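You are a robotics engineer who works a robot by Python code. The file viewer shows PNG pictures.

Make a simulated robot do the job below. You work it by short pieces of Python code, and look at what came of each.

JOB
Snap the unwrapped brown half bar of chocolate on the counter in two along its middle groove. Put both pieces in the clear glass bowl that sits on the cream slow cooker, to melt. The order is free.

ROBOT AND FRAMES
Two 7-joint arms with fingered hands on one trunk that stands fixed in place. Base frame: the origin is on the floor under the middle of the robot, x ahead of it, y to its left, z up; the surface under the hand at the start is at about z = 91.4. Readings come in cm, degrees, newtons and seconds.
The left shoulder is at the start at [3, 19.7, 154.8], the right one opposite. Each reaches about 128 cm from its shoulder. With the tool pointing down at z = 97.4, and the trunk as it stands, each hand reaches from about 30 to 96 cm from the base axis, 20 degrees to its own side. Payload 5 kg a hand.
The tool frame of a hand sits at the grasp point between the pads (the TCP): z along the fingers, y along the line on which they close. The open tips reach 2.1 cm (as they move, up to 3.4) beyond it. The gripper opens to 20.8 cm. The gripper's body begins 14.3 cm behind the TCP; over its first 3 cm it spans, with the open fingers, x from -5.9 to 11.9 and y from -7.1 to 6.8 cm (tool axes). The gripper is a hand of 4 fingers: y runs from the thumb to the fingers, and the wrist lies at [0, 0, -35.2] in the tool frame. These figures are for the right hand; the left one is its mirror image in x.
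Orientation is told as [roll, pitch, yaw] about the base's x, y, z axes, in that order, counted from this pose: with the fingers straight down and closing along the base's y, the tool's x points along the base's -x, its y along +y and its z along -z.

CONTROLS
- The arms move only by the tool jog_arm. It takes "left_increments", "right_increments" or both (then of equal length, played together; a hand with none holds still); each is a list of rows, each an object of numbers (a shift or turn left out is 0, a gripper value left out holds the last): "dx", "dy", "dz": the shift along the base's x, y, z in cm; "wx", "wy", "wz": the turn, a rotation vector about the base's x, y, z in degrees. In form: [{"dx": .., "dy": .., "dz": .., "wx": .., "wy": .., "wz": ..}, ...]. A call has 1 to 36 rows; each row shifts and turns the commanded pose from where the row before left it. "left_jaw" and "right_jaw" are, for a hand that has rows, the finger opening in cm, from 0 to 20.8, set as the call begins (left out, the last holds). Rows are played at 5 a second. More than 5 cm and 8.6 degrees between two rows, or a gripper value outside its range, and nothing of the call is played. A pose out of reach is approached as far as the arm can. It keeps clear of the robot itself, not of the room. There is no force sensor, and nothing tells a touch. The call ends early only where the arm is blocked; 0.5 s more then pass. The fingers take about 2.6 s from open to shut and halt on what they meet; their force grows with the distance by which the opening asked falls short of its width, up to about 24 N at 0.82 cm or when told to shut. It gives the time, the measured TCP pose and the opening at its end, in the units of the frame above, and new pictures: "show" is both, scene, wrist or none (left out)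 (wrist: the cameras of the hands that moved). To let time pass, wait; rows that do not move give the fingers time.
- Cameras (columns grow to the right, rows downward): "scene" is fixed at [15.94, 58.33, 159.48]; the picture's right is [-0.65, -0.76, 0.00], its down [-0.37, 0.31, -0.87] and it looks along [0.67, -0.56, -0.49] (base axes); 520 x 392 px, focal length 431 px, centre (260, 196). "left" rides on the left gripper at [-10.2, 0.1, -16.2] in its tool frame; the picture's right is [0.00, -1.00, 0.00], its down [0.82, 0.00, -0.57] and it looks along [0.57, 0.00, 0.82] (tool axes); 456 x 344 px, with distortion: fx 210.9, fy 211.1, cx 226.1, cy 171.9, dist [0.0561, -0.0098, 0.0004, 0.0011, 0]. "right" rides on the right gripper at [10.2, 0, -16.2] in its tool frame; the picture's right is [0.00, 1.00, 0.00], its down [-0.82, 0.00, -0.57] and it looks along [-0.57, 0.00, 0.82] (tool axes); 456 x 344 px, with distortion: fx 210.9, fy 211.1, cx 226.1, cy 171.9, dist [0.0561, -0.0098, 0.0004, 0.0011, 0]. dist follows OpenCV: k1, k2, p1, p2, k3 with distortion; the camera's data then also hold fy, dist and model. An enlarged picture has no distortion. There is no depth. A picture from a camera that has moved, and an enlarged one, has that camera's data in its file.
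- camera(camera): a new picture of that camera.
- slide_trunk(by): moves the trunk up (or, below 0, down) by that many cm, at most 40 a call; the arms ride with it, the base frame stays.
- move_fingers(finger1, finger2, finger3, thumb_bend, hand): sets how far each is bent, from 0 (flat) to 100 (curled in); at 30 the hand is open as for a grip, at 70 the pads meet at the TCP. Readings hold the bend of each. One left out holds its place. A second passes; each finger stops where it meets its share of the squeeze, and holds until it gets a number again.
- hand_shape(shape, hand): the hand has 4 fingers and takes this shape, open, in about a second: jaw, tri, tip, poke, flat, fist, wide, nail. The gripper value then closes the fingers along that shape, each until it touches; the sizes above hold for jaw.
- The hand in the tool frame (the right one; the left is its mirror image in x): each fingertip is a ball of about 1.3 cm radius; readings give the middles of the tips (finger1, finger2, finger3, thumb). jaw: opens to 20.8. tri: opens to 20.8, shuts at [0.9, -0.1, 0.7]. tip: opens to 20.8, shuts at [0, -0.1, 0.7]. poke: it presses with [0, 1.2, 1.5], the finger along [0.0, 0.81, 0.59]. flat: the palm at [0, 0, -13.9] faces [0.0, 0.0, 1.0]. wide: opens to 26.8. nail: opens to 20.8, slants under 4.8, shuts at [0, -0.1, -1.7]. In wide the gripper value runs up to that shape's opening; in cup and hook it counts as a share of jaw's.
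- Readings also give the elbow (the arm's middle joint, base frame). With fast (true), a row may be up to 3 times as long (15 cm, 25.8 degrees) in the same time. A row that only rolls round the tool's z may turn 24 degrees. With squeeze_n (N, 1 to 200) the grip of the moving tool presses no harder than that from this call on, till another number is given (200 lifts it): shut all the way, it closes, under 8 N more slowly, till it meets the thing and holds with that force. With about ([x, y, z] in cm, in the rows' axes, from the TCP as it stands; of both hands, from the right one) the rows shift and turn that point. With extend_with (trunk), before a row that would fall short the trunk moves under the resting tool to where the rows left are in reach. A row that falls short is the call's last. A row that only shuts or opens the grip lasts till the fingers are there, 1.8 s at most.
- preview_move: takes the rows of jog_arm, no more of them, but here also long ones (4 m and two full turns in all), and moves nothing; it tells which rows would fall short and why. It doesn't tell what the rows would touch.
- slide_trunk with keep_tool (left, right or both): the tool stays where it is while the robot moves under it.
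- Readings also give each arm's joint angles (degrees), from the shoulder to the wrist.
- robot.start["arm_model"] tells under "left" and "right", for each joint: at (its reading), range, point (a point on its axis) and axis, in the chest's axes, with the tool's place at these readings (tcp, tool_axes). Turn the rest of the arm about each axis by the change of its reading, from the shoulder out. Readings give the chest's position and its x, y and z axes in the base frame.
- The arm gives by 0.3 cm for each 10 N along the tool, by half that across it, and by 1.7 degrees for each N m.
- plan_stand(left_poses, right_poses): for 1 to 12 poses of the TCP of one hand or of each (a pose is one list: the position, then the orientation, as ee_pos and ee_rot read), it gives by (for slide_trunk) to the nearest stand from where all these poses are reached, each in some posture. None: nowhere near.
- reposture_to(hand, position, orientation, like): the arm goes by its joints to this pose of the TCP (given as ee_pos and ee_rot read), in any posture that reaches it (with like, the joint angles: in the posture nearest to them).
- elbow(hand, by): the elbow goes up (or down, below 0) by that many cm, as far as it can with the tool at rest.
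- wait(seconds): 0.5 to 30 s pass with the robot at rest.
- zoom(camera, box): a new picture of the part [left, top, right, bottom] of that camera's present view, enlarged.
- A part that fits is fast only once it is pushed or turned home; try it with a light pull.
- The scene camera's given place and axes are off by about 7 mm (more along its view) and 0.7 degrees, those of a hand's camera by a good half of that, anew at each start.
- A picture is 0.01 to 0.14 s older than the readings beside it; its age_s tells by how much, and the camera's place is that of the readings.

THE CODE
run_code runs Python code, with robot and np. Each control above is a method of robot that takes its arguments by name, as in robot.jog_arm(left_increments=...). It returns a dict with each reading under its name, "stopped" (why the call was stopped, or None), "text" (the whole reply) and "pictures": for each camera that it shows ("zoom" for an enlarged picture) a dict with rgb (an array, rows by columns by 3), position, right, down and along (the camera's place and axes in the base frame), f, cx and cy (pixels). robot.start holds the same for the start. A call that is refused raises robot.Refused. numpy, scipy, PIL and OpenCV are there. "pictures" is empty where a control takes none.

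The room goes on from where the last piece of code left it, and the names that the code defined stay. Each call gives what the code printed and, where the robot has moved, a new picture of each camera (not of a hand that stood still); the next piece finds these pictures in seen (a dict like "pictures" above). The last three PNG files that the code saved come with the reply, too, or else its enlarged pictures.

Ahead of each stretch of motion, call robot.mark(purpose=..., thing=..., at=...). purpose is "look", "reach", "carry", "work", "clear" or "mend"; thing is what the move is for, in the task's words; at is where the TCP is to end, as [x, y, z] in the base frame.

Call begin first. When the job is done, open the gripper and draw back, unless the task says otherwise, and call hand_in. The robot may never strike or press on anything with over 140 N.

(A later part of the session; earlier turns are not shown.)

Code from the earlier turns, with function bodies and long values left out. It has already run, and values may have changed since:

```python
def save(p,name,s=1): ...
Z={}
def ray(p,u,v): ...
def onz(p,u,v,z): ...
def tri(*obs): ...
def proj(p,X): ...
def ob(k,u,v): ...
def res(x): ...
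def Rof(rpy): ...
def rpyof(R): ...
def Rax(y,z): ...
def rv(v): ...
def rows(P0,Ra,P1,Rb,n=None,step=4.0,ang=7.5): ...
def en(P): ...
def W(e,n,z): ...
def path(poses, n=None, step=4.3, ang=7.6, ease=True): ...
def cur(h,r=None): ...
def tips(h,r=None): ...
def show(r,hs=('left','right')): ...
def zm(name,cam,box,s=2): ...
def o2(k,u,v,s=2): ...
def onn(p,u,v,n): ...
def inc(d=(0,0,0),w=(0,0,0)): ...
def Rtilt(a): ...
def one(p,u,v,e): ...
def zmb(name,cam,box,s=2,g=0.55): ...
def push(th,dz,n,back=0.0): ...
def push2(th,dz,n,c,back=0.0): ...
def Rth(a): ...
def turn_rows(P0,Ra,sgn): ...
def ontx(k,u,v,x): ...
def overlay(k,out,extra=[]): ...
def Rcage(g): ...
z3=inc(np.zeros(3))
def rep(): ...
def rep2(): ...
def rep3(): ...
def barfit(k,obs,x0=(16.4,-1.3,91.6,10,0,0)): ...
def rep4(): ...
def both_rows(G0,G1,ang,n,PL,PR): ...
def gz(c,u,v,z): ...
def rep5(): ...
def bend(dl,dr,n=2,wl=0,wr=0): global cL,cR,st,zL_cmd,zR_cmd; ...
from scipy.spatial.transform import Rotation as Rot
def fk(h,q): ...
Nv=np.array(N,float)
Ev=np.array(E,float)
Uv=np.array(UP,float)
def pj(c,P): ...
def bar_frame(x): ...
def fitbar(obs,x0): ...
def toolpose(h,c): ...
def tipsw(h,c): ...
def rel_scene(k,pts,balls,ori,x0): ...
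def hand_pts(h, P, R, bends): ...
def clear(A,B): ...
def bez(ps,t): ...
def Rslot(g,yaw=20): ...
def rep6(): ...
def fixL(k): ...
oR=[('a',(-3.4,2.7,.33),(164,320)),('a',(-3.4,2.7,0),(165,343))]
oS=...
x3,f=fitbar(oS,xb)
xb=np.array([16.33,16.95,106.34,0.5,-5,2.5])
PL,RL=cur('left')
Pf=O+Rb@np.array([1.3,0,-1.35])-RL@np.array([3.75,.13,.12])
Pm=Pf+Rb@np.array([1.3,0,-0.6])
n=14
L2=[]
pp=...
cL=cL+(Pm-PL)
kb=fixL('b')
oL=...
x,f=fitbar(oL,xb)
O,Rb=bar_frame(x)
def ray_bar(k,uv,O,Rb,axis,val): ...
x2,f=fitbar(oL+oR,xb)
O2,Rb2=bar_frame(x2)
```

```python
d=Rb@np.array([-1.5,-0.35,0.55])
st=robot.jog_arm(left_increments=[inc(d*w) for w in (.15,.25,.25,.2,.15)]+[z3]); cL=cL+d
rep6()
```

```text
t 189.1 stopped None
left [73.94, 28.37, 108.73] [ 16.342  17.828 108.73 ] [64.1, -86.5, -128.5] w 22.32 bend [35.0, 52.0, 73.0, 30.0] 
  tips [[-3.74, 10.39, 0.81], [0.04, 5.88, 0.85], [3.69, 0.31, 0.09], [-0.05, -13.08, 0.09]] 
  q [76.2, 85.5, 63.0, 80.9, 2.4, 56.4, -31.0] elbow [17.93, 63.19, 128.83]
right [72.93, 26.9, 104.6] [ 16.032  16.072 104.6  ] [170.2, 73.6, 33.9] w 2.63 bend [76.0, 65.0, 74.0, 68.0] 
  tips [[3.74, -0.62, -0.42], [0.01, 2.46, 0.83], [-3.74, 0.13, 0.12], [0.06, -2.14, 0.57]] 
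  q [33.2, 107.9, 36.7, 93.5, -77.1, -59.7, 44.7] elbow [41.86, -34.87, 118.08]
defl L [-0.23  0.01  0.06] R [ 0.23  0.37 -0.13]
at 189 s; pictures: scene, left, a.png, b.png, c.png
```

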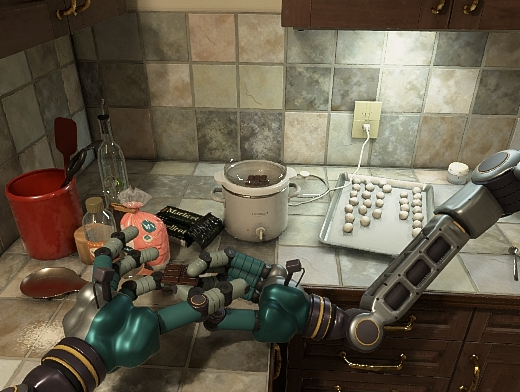

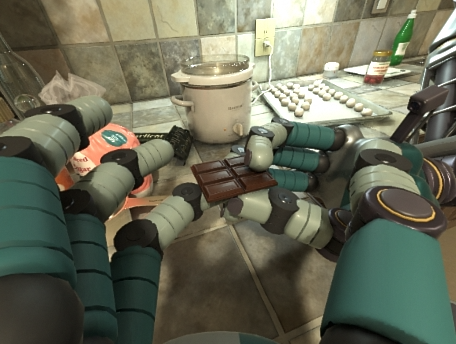

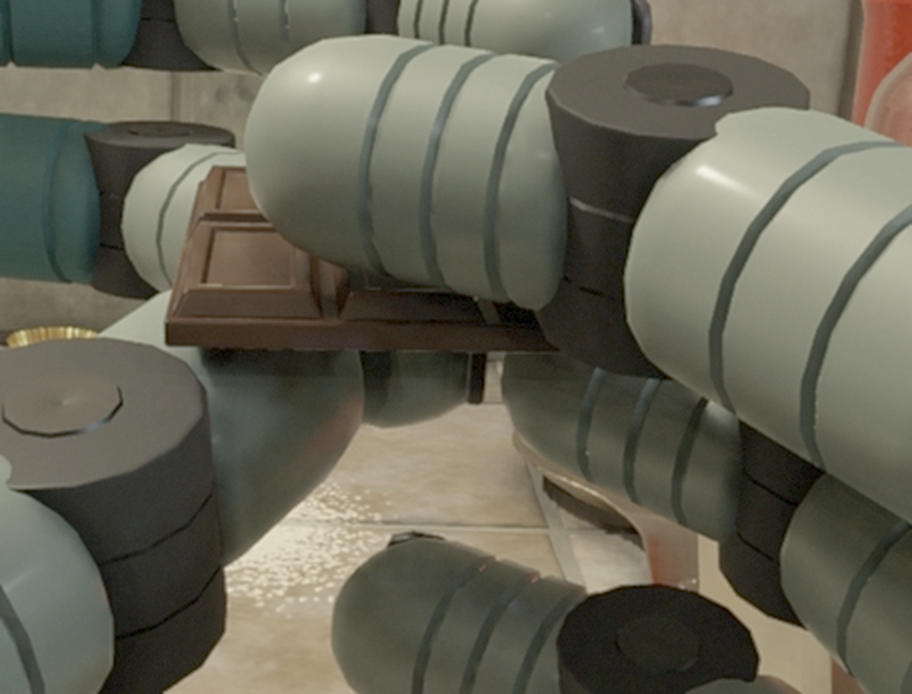

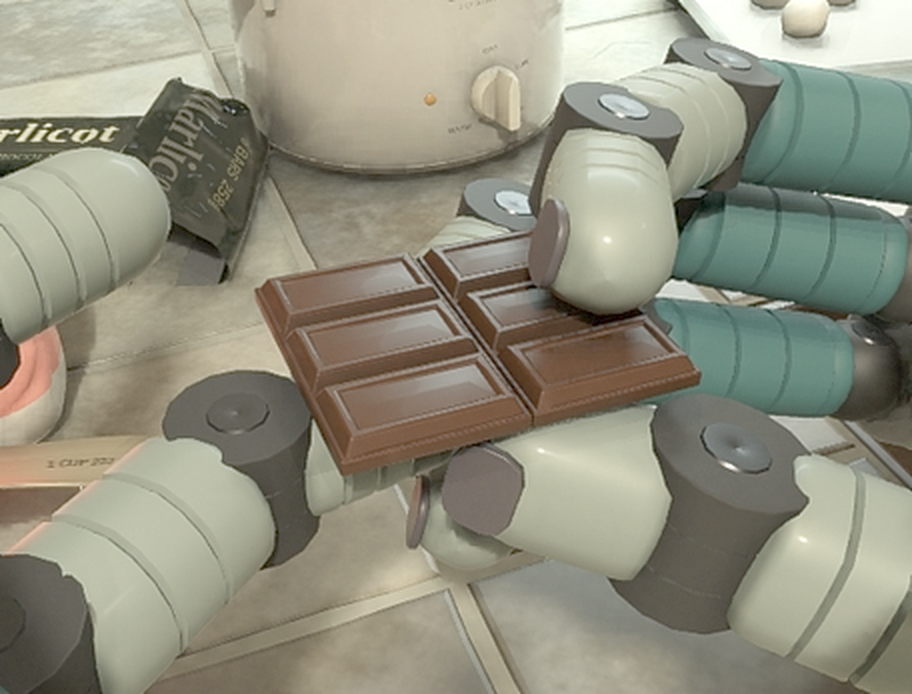

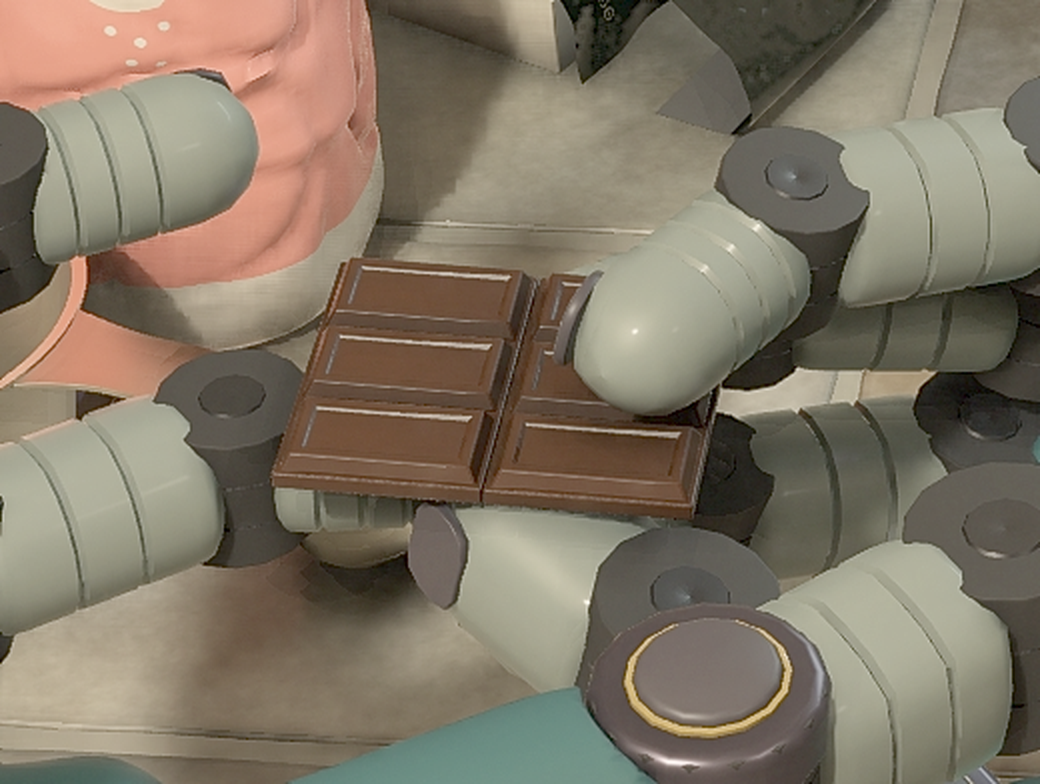

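```python
st=robot.move_fingers(hand='left',finger2=74)
d=Rb@np.array([-0.25,-0.5,0.0])
st=robot.jog_arm(left_increments=[z3,inc(d*.5),inc(d*.5),z3]); cL=cL+d
rep6()
```

```text
t 191.4 stopped None
left [74.36, 27.83, 108.82] [ 15.664  17.737 108.82 ] [63.5, -86.6, -128.0] w 22.33 bend [35.0, 73.0, 74.0, 30.0] 
  tips [[-3.74, 10.39, 0.81], [0.02, 0.41, 0.13], [3.67, 0.22, 0.11], [-0.05, -13.08, 0.09]] 
  q [75.9, 85.6, 62.9, 81.0, 2.5, 56.1, -30.9] elbow [18.55, 62.93, 128.86]
right [73.0, 26.9, 104.58] [ 15.982  16.121 104.58 ] [170.2, 73.6, 33.8] w 2.63 bend [76.0, 65.0, 74.0, 68.0] 
  tips [[3.74, -0.62, -0.42], [0.01, 2.46, 0.83], [-3.74, 0.13, 0.12], [0.06, -2.14, 0.57]] 
  q [33.2, 107.9, 36.7, 93.5, -77.1, -59.7, 44.6] elbow [41.86, -34.87, 118.08]
defl L [-0.01 -0.01  0.17] R [ 0.3   0.37 -0.15]
at 191 s; pictures: scene, left, a.png, b.png, c.png
```

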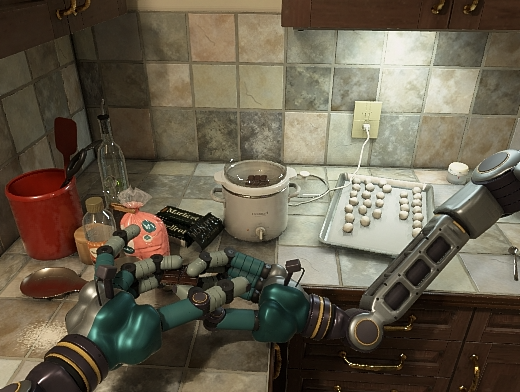

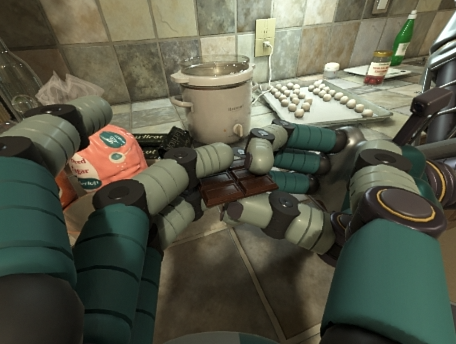

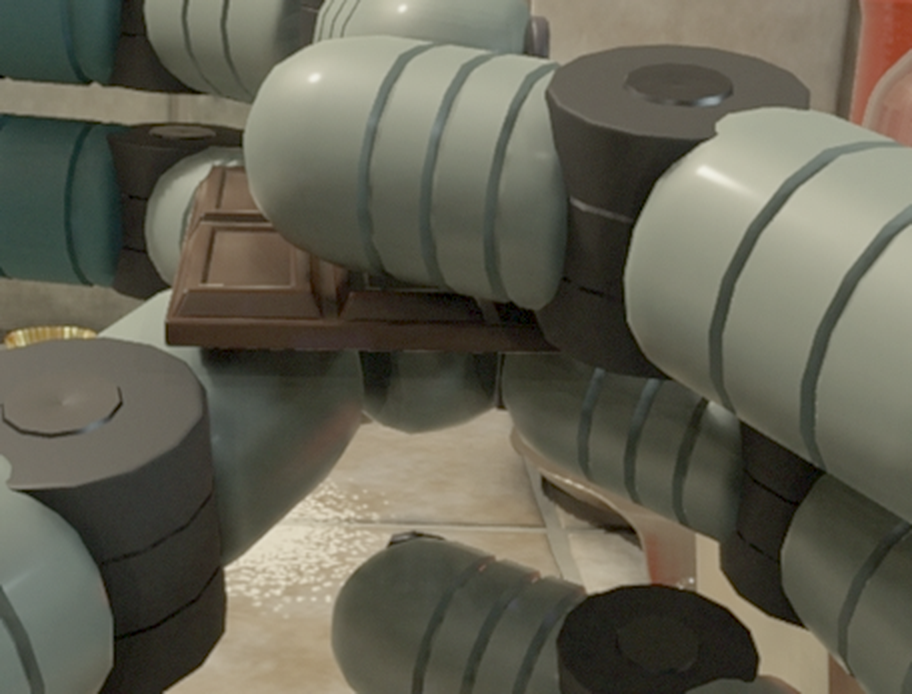

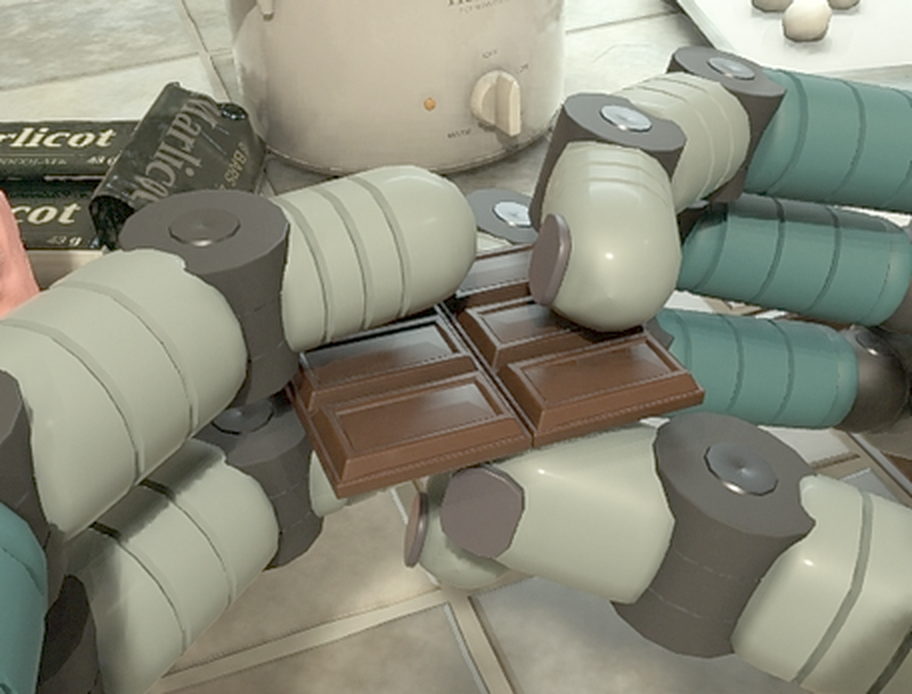

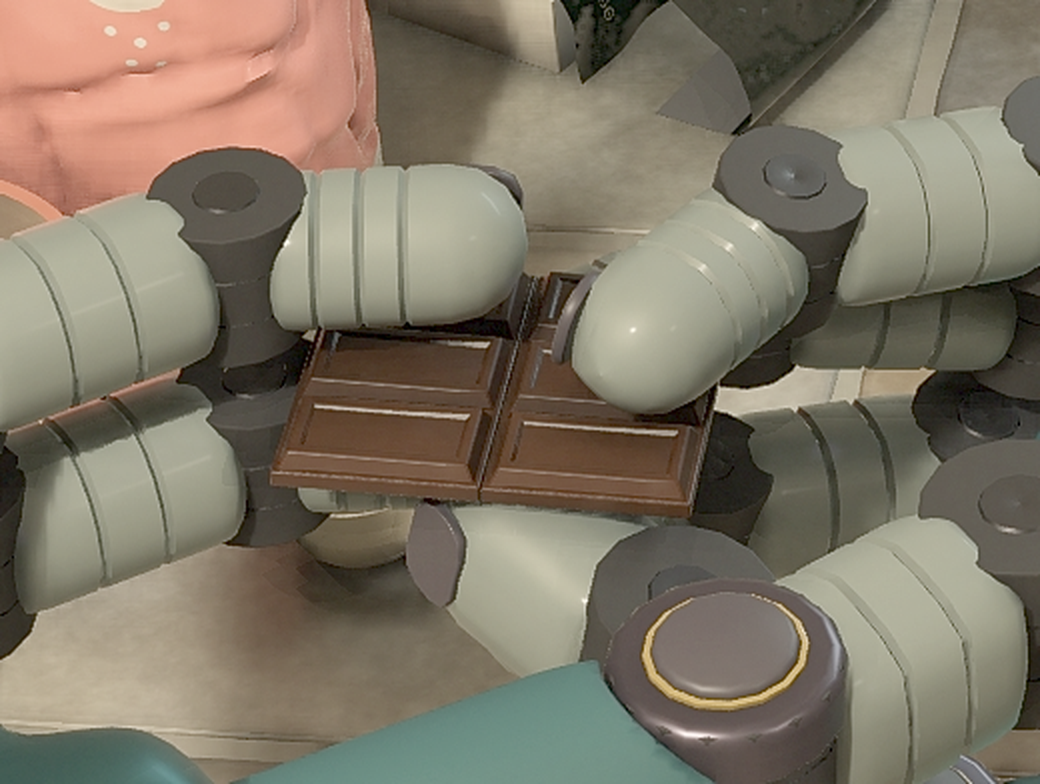

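```python
cL,RLc=cur('left'); cR,RRc=cur('right'); cL=cL.copy(); cR=cR.copy()
QL=np.array([3.7,0.2,0.1]); QR=np.array([0,0.1,0.7])
def twist(aL,aR,dL=(0,0,0),dR=(0,0,0),n=6,hold=1):
    global st,cL,cR,RLc,RRc
    L=[];Rr=[]
    for i in range(n):
        q=cL+RLc@QL+np.array(dL)/n; RLc=rv(Ev*aL/n)@RLc; p=q-RLc@QL; L.append(inc(p-cL,Ev*aL/n)); cL=p
        q=cR+RRc@QR+np.array(dR)/n; RRc=rv(-Ev*aR/n)@RRc; p=q-RRc@QR; Rr.append(inc(p-cR,-Ev*aR/n)); cR=p
    st=robot.jog_arm(left_increments=L+[z3]*hold,right_increments=Rr+[z3]*hold)
def rep7():
    show(st)
    for h,c,Rc in (('left',cL,RLc),('right',cR,RRc)):
        P,R=cur(h); w=Rot.from_matrix(R@Rc.T).as_rotvec(degrees=True); d=P-c
        print(h,'defl e,n,z',np.round([d@Ev,d@Nv,d[2]],2),'rot e,n,z',np.round([w@Ev,w@Nv,w[2]],2))
    zmb('a','right',(165,105,295,203)); zmb('b','left',(165,135,305,241))
    c=robot.camera(camera='scene')['pictures']['scene']; q,_=pj(c,np.array(W(16,18,106.4)))
    zmb('c','scene',(int(q[0])-45,int(q[1])-34,int(q[0])+45,int(q[1])+34))
robot.mark(purpose='work',thing='half bar of chocolate',at=[float(v) for v in cL+Nv*1.5])
twist(15,0,dL=-Uv*0.15,n=6)
rep7()
```

```text
t 194.0 stopped None
left [74.88, 28.52, 108.52] [ 15.777  18.594 108.52 ] [-109.1, -78.8, 44.9] w 22.33 bend [35.0, 74.0, 74.0, 30.0] 
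  tips [[-3.74, 10.39, 0.81], [0.03, 0.27, 0.02], [3.67, 0.22, 0.11], [-0.05, -13.08, 0.09]] 
  q [74.4, 87.8, 61.2, 76.5, 8.1, 60.6, -22.2] elbow [19.8, 61.98, 127.28]
right [72.93, 26.66, 104.58] [ 15.864  15.9   104.58 ] [170.1, 73.7, 33.8] w 2.62 bend [77.0, 66.0, 74.0, 68.0] 
  tips [[3.73, -0.45, -0.53], [0.0, 2.43, 0.77], [-3.74, 0.13, 0.12], [0.06, -2.14, 0.57]] 
  q [33.3, 107.8, 36.7, 93.7, -76.9, -59.7, 44.5] elbow [41.47, -34.53, 118.35]
left defl e,n,z [ 0.11 -0.11 -0.12] rot e,n,z [-0.42 -0.2   0.37]
right defl e,n,z [-0.12 -0.22  0.  ] rot e,n,z [ 0.1  -0.01  0.1 ]
at 194 s; pictures: scene, left, a.png, b.png, c.png
```

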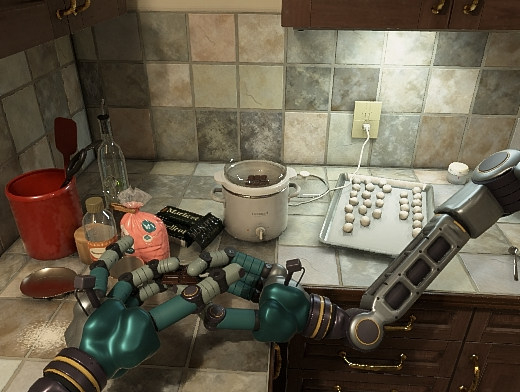

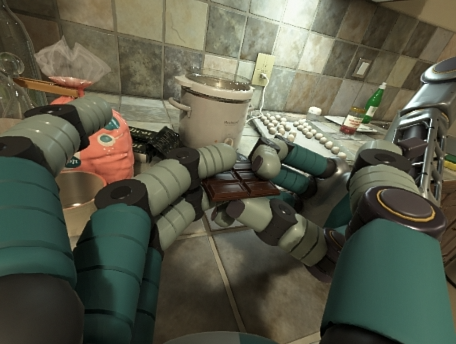

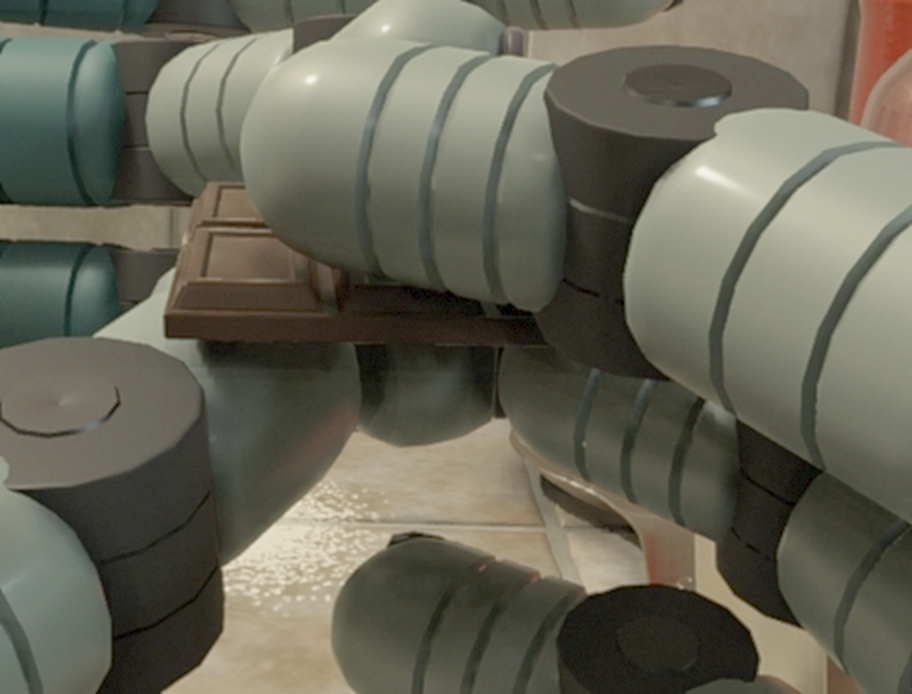

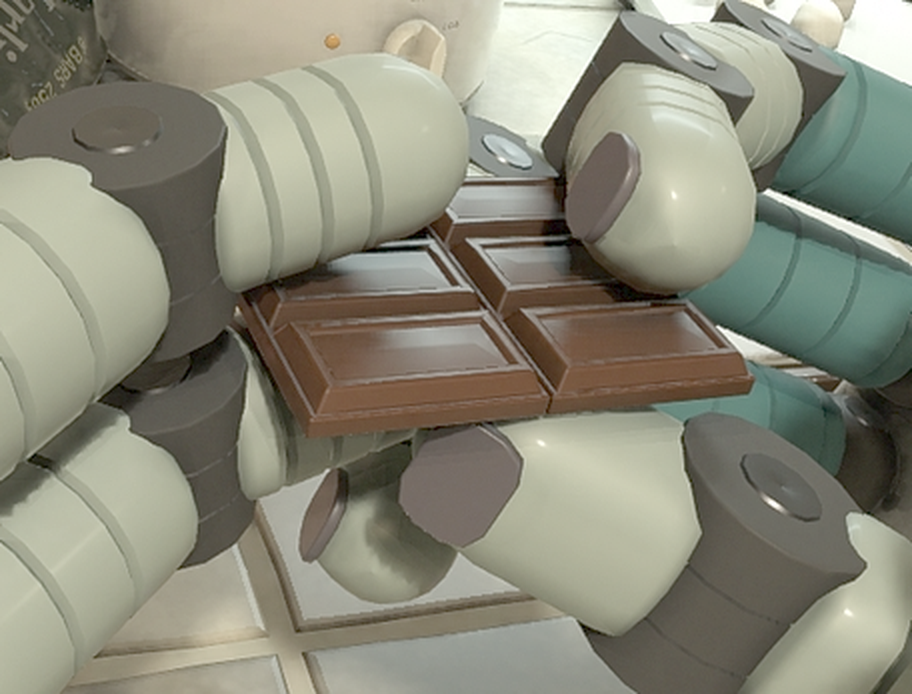

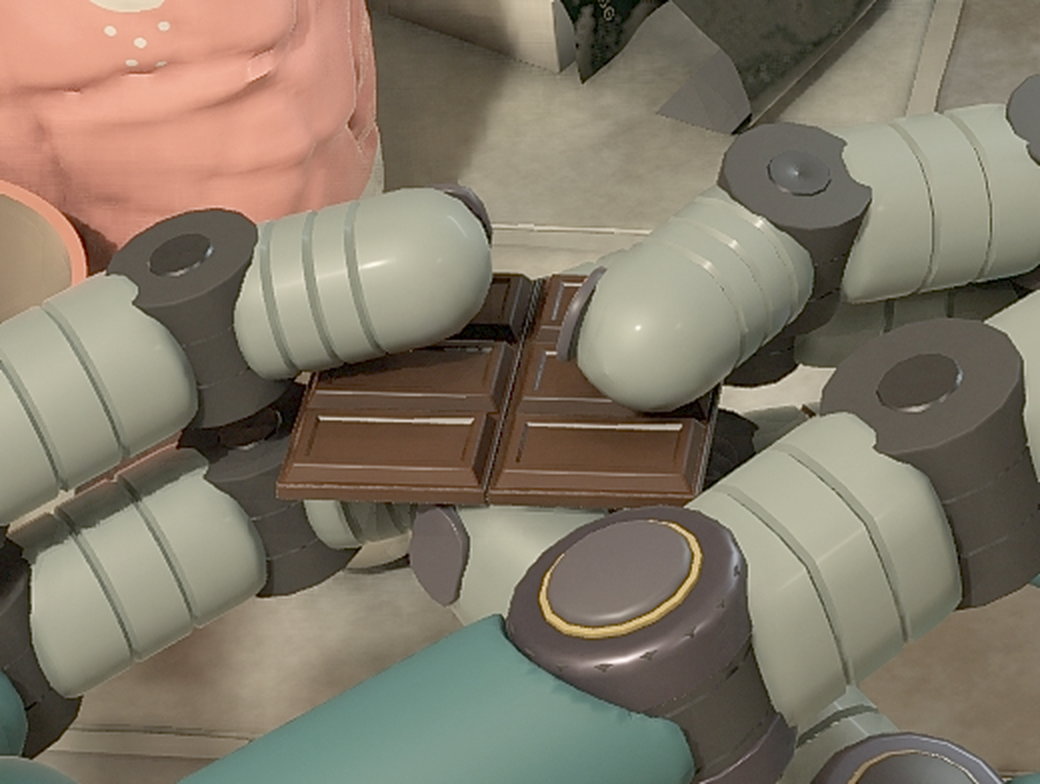

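```python
twist(10,1.5,dL=-Uv*0.2,n=6)
rep7()
```

```text
t 195.9 stopped None
left [75.43, 29.0, 108.19] [ 15.721  19.322 108.19 ] [-109.7, -68.9, 45.1] w 22.33 bend [35.0, 74.0, 74.0, 30.0] 
  tips [[-3.74, 10.39, 0.81], [-0.06, -0.1, 0.11], [3.58, 0.12, 0.08], [-0.05, -13.08, 0.09]] 
  q [73.2, 89.3, 59.8, 73.0, 11.7, 63.9, -15.7] elbow [20.4, 60.97, 125.74]
right [72.82, 26.54, 104.65] [ 15.858  15.738 104.65 ] [171.9, 72.0, 35.3] w 2.62 bend [77.0, 66.0, 74.0, 67.0] 
  tips [[3.67, -0.7, -0.52], [0.03, 2.29, 0.79], [-3.74, 0.13, 0.12], [-0.01, -2.19, 0.53]] 
  q [33.2, 108.6, 36.3, 92.2, -79.2, -61.1, 46.4] elbow [41.31, -34.17, 117.42]
left defl e,n,z [ 0.06 -0.01 -0.09] rot e,n,z [-0.52 -0.25  0.03]
right defl e,n,z [-0.12 -0.39  0.09] rot e,n,z [-0.17  0.19 -0.12]
at 196 s; pictures: scene, left, a.png, b.png, c.png
```

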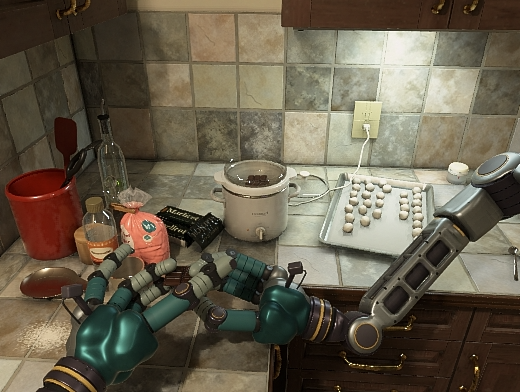

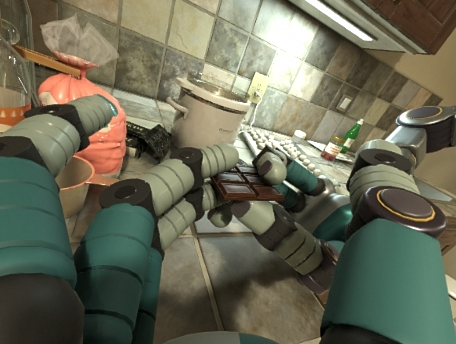

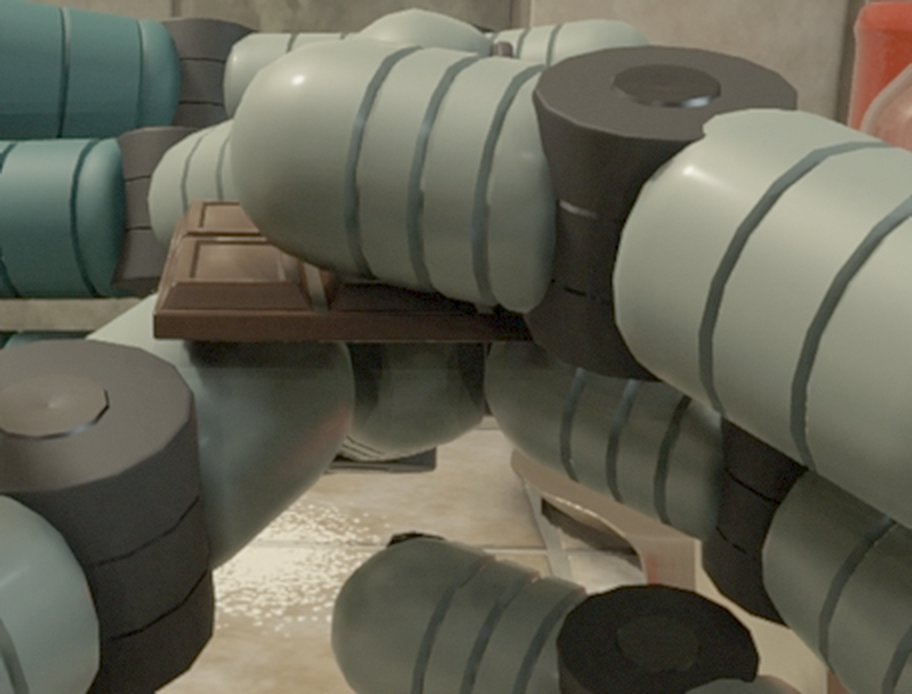

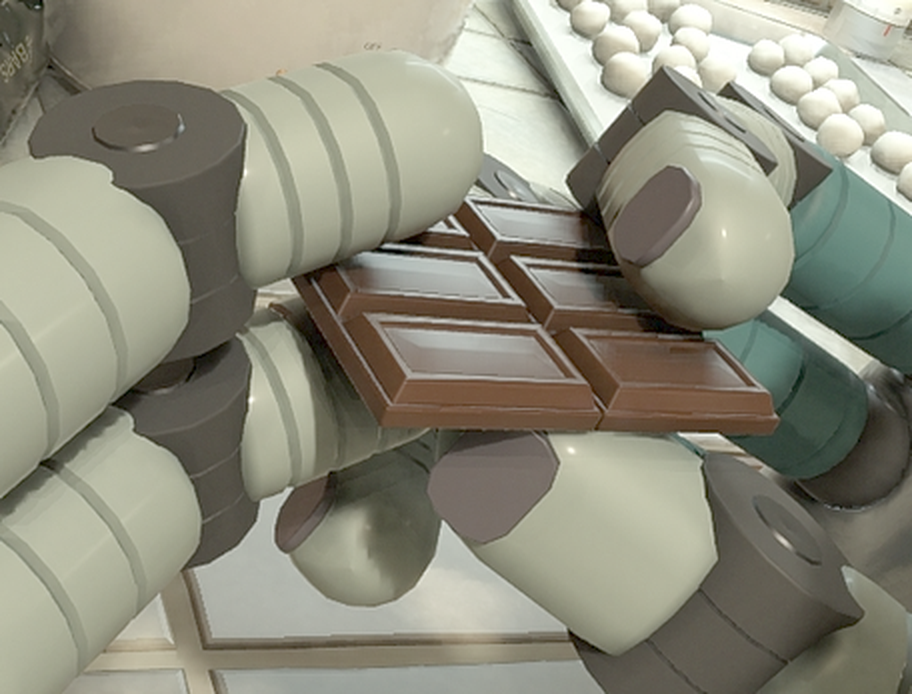

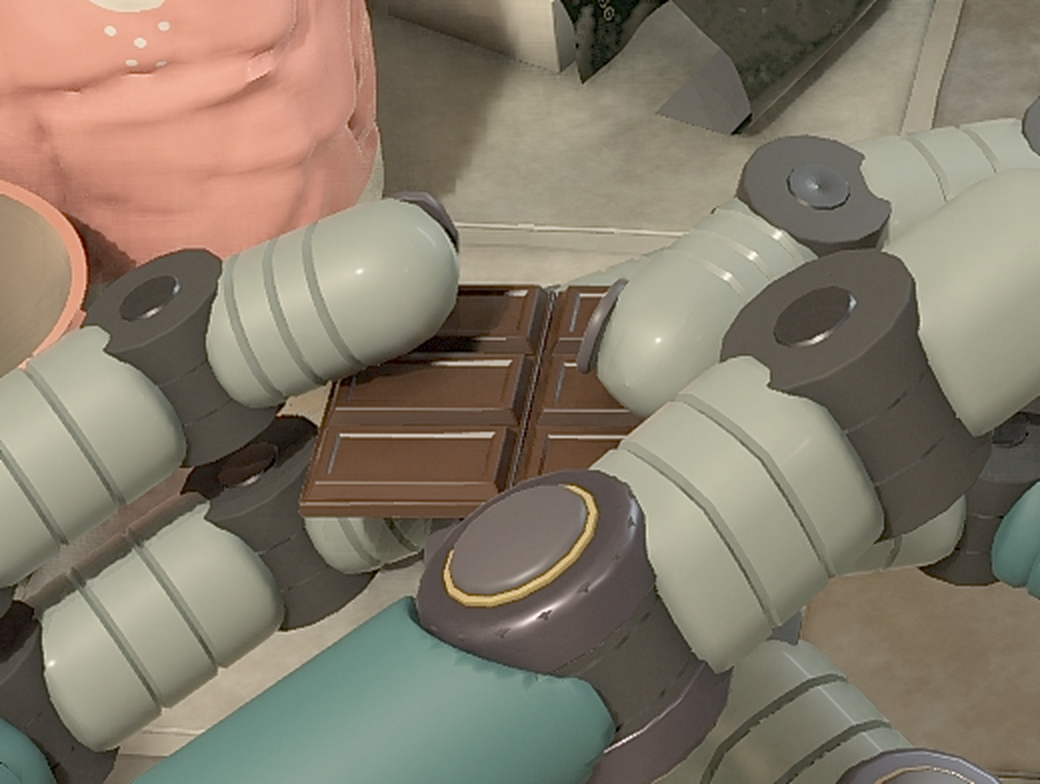

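```python
kb=fixL('b')
oL=[(kb,(3.4,2.7,.33),(384,410)),(kb,(3.4,2.7,0),(384,427)),(kb,(0,-2.7,.33),(463,200)),(kb,(0,2.7,.33),(601,411)),(kb,(0,2.7,0),(600,428)),(kb,(-3.4,2.7,.33),(777,417)),(kb,(-3.4,2.7,0),(776,433))]
oR=[('a',(-3.4,2.7,.33),(154,312)),('a',(-3.4,2.7,0),(155,337))]
for o in (oL,oL+oR):
    x,f=fitbar(o,xb); print('L',x.round(2),f); O,Rb=bar_frame(x)
    print(np.round([(t-O)@Rb for t in tipsw('left',Z['b'])],2))
    print(np.round([(t-O)@Rb for t in tipsw('right',Z['a'])],2))
zmb('a','left',(190,160,250,205))
zmb('b','left',(235,150,295,195))
zmb('c','scene',(152,258,188,285))
```

```text
L [ 15.91  15.91 105.81  -2.88   2.67   0.39] [ 0.07 -0.02 -0.03  0.   -0.01  0.    0.01  0.02 -0.1   0.02  0.09 -0.01 -0.04 -0.01]
[[13.45 -4.46  2.84]
 [ 3.2  -0.1   2.67]
 [ 2.24  0.06 -0.84]
 [-8.3   4.25  6.82]]
[[-1.98  0.63  2.1 ]
 [ 0.37 -2.42 -0.9 ]
 [ 1.14 -0.25 -4.65]
 [ 0.34  2.06 -0.97]]
L [ 16.16  16.13 105.98  -2.38   2.3    0.65] [ 0.05 -0.03 -0.06 -0.   -0.06 -0.02  0.03  0.02 -0.09  0.03  0.14 -0.01  0.   -0.    0.   -0.01  0.01  0.05]
[[13.22 -4.74  2.6 ]
 [ 2.99 -0.33  2.47]
 [ 2.01 -0.19 -1.04]
 [-8.46  4.11  6.65]]
[[-2.19  0.42  1.92]
 [ 0.13 -2.67 -1.07]
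 [ 0.89 -0.53 -4.84]
 [ 0.12  1.81 -1.18]]
at 196 s; pictures: a.png, b.png, c.png
```

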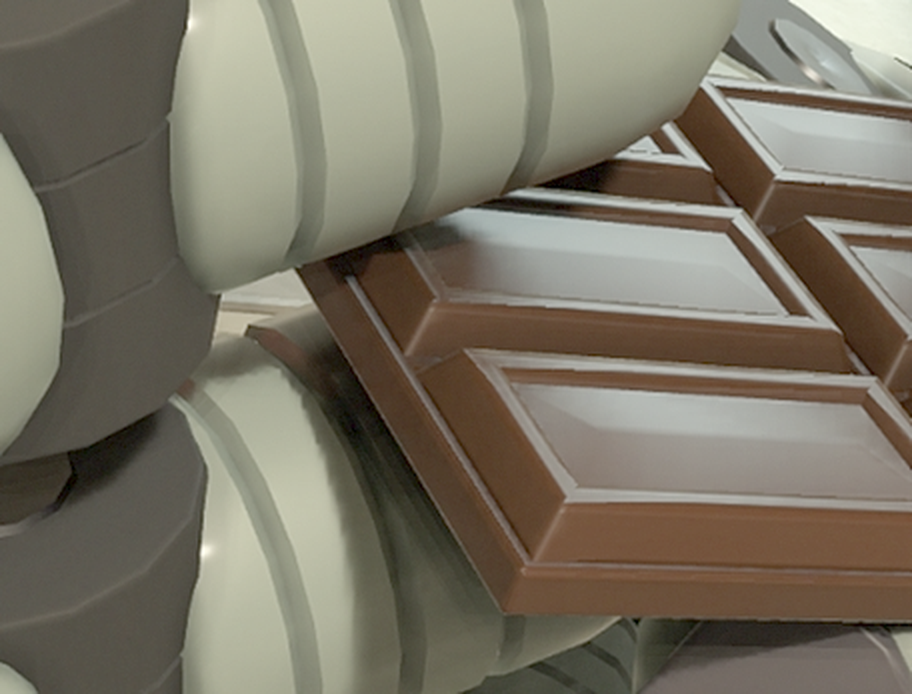

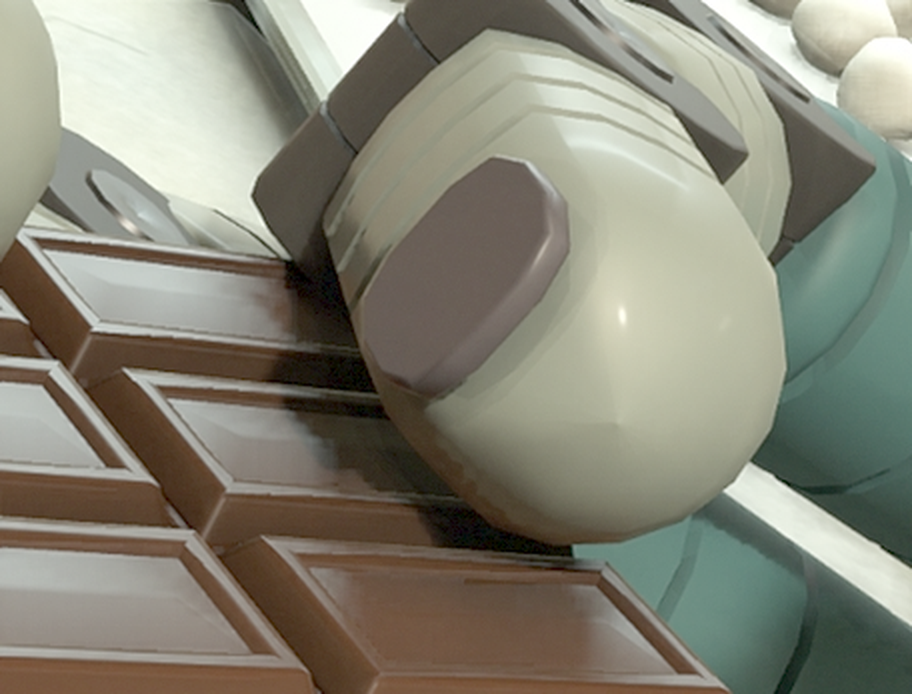

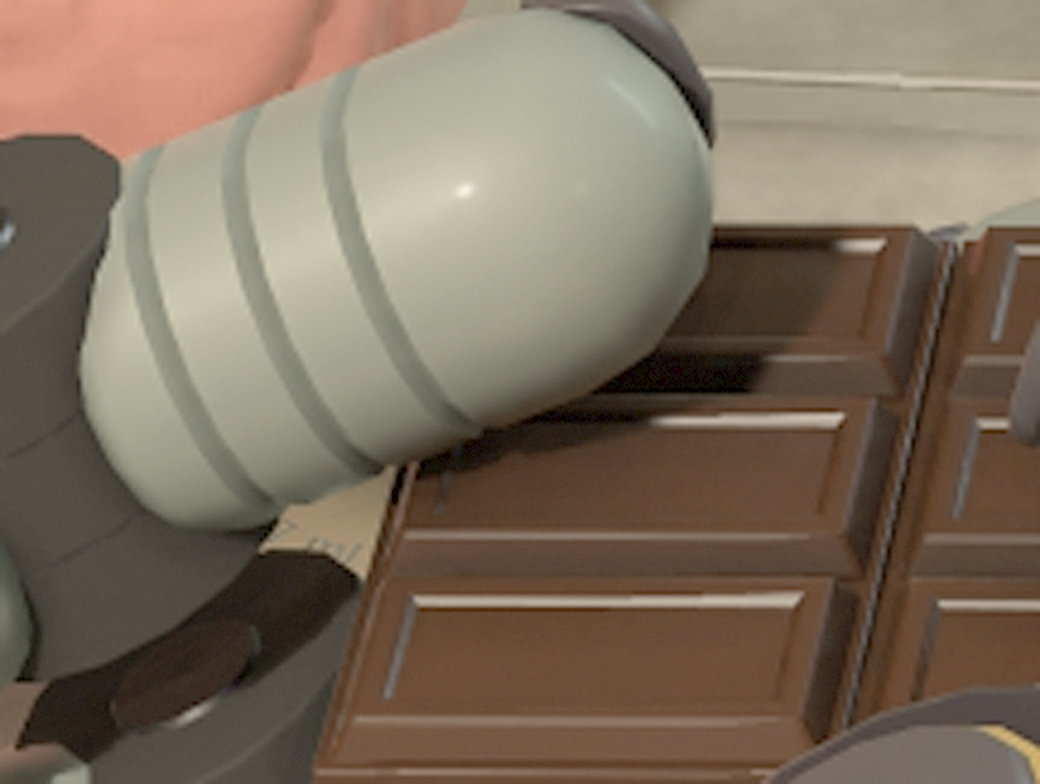

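```python
twist(-10,0,dL=-Nv*0.55,n=5,hold=0)
st=robot.move_fingers(hand='left',finger2=77.5)
rep7()
```

```text
t 198.8 stopped None
left [74.32, 28.08, 108.4] [ 15.868  17.888 108.4  ] [-109.4, -78.5, 44.7] w 22.33 bend [35.0, 76.0, 73.0, 30.0] 
  tips [[-3.74, 10.39, 0.81], [-0.02, -0.43, -0.36], [3.76, 0.35, 0.14], [-0.05, -13.08, 0.09]] 
  q [74.7, 88.1, 61.4, 77.0, 7.5, 60.6, -21.8] elbow [19.45, 61.94, 126.69]
right [72.79, 26.62, 104.63] [ 15.935  15.774 104.63 ] [171.9, 71.9, 35.5] w 2.85 bend [74.0, 65.0, 74.0, 68.0] 
  tips [[3.73, 0.13, -0.13], [-0.02, 2.54, 0.83], [-3.74, 0.13, 0.12], [-0.01, -2.08, 0.63]] 
  q [33.1, 108.5, 36.4, 92.2, -79.3, -61.2, 46.5] elbow [41.59, -33.96, 117.59]
left defl e,n,z [ 0.2  -0.27 -0.04] rot e,n,z [-0.12 -0.26 -0.12]
right defl e,n,z [-0.05 -0.35  0.07] rot e,n,z [-0.26  0.17  0.08]
at 199 s; pictures: scene, left, a.png, b.png, c.png
```

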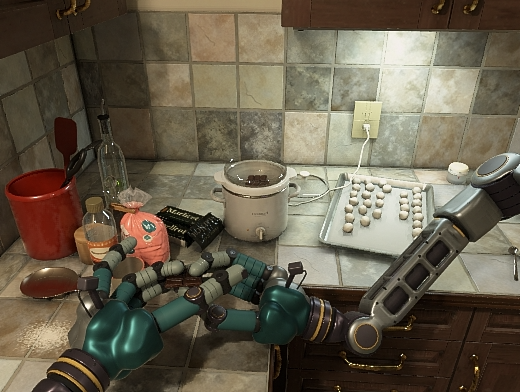

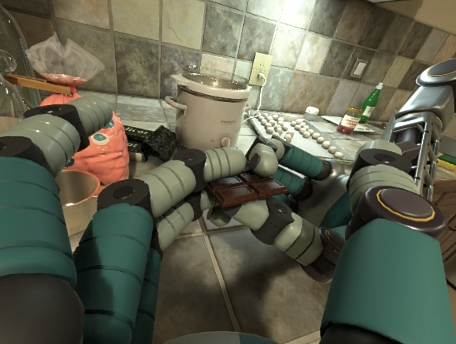

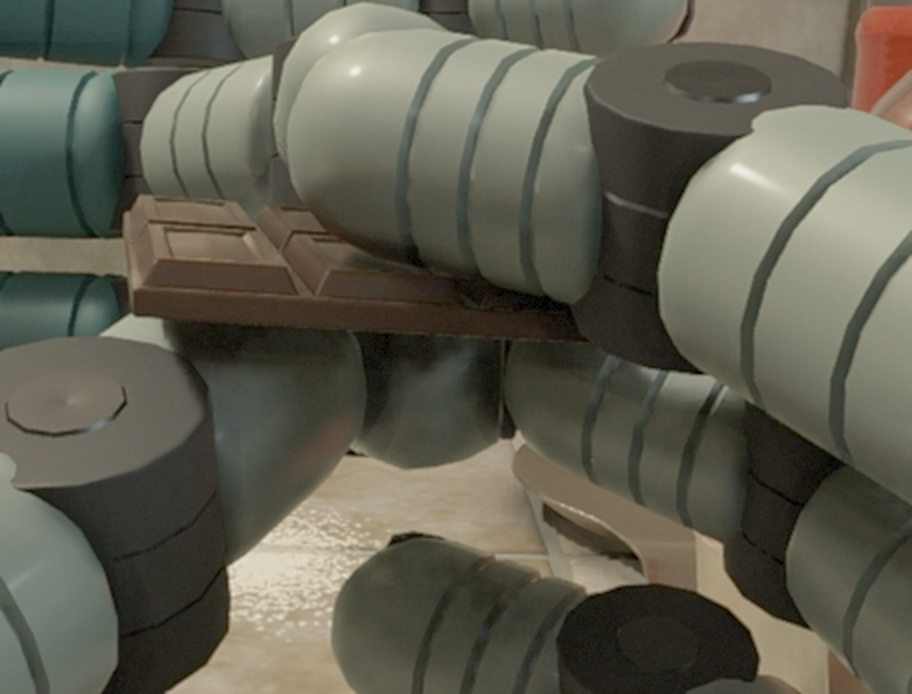

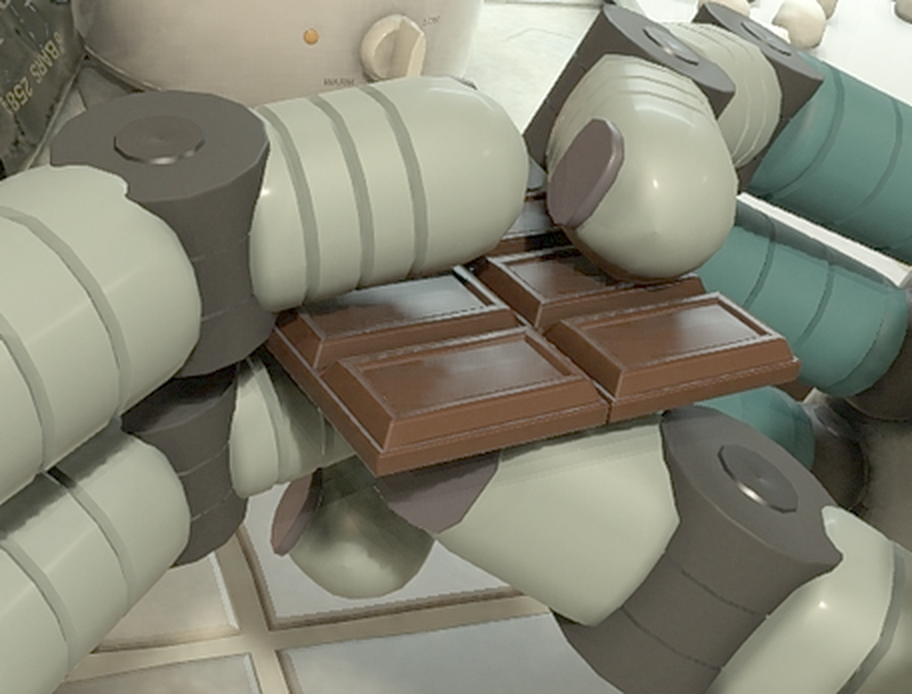

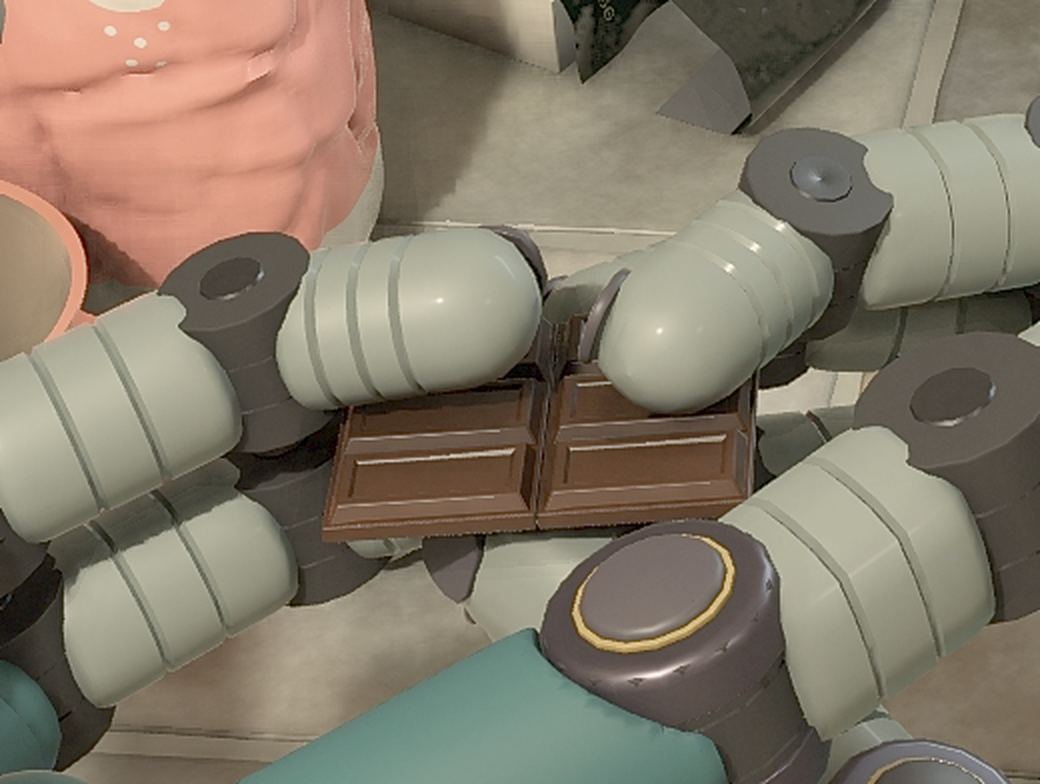

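```python
kb=fixL('b')
oL=[(kb,(3.4,2.7,.33),(379,454)),(kb,(3.4,2.7,0),(378,475)),(kb,(0,2.7,.33),(609,404)),(kb,(0,2.7,0),(608,421)),(kb,(-3.4,2.7,.33),(800,361)),(kb,(-3.4,2.7,0),(799,378)),(kb,(3.4,0,.33),(282,333))][:6]
oR=[('a',(-3.4,2.7,.33),(132,288)),('a',(-3.4,2.7,0),(133,313)),('a',(3.4,2.7,.33),(124,213))]
oS=[('c',(3.4,2.7,.33),(324,526)),('c',(3.4,2.7,0),(324,541)),('c',(0,2.7,.33),(538,514)),('c',(0,2.7,0),(538,528)),('c',(0,-2.7,.33),(556,322)),('c',(-3.4,2.7,.33),(748,500))]
# scene camera offset from the earlier fit of the same bar pose
def fixS(k):
    c=dict(Z[k]); c['position']=np.array(c['position'])+(np.array(W(16.38,16.95,106.36))-np.array(W(14.98,18.58,105.7))); Z[k+'x']=c; return k+'x'
kc=fixS('c'); oS=[(kc,p,uv) for _,p,uv in oS]
for o in (oL+oR,oL+oR+oS):
    x,f=fitbar(o,xb); print(x.round(2),f); O,Rb=bar_frame(x)
    print(np.round([(t-O)@Rb for t in tipsw('left',Z['b'])[1:3]],2))
    print(np.round([(t-O)@Rb for t in tipsw('right',Z['a'])],2))
```

```text
[ 16.98  16.13 106.29   3.33   1.35   8.84] [ 0.05  0.    0.02  0.02  0.03 -0.04 -0.03  0.01 -0.01 -0.06 -0.09 -0.03 -0.05 -0.01 -0.07  0.06  0.03  0.01]
[[ 1.31 -0.72  2.18]
 [ 1.06 -1.62 -1.6 ]]
[[-1.95 -0.72  2.09]
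 [-0.35 -3.79 -0.88]
 [ 0.62 -1.89 -4.83]
 [ 0.35  0.75 -1.37]]
[ 17.01  16.13 106.18   5.2    1.41   9.12] [ 0.07  0.04  0.04  0.06  0.03 -0.01 -0.02  0.05 -0.02 -0.03 -0.09  0.   -0.05  0.02 -0.08  0.09  0.    0.03 -0.04 -0.04 -0.   -0.01 -0.05 -0.09
 -0.02 -0.04  0.07 -0.01 -0.01 -0.1 ]
[[ 1.31 -0.68  2.32]
 [ 1.04 -1.7  -1.43]]
[[-1.96 -0.67  2.24]
 [-0.38 -3.84 -0.63]
 [ 0.59 -2.07 -4.64]
 [ 0.35  0.69 -1.27]]
at 199 s; pictures: none, as the robot has not moved
```

```python
twist(0,0,dL=Uv*0.3,n=2,hold=0)
st=robot.move_fingers(hand='right',finger1=79)
rep7()
```

```text
t 201.1 stopped None
left [74.51, 28.07, 108.69] [ 15.725  18.014 108.69 ] [-109.7, -78.4, 45.0] w 22.33 bend [35.0, 77.0, 73.0, 30.0] 
  tips [[-3.74, 10.39, 0.81], [0.06, -0.56, -0.6], [3.76, 0.35, 0.14], [-0.05, -13.08, 0.09]] 
  q [74.8, 87.9, 61.5, 77.2, 7.6, 60.6, -21.7] elbow [19.05, 62.2, 126.77]
right [72.81, 26.58, 104.61] [ 15.893  15.759 104.61 ] [171.9, 71.9, 35.6] w 2.65 bend [79.0, 65.0, 74.0, 68.0] 
  tips [[3.74, -1.1, -1.11], [0.03, 2.66, 0.92], [-3.74, 0.13, 0.12], [-0.01, -2.08, 0.63]] 
  q [33.1, 108.5, 36.4, 92.2, -79.3, -61.1, 46.5] elbow [41.59, -33.71, 117.52]
left defl e,n,z [ 0.06 -0.14 -0.05] rot e,n,z [-0.02 -0.31 -0.12]
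right defl e,n,z [-0.09 -0.37  0.05] rot e,n,z [-0.26  0.17  0.18]
at 201 s; pictures: scene, a.png, b.png, c.png
```

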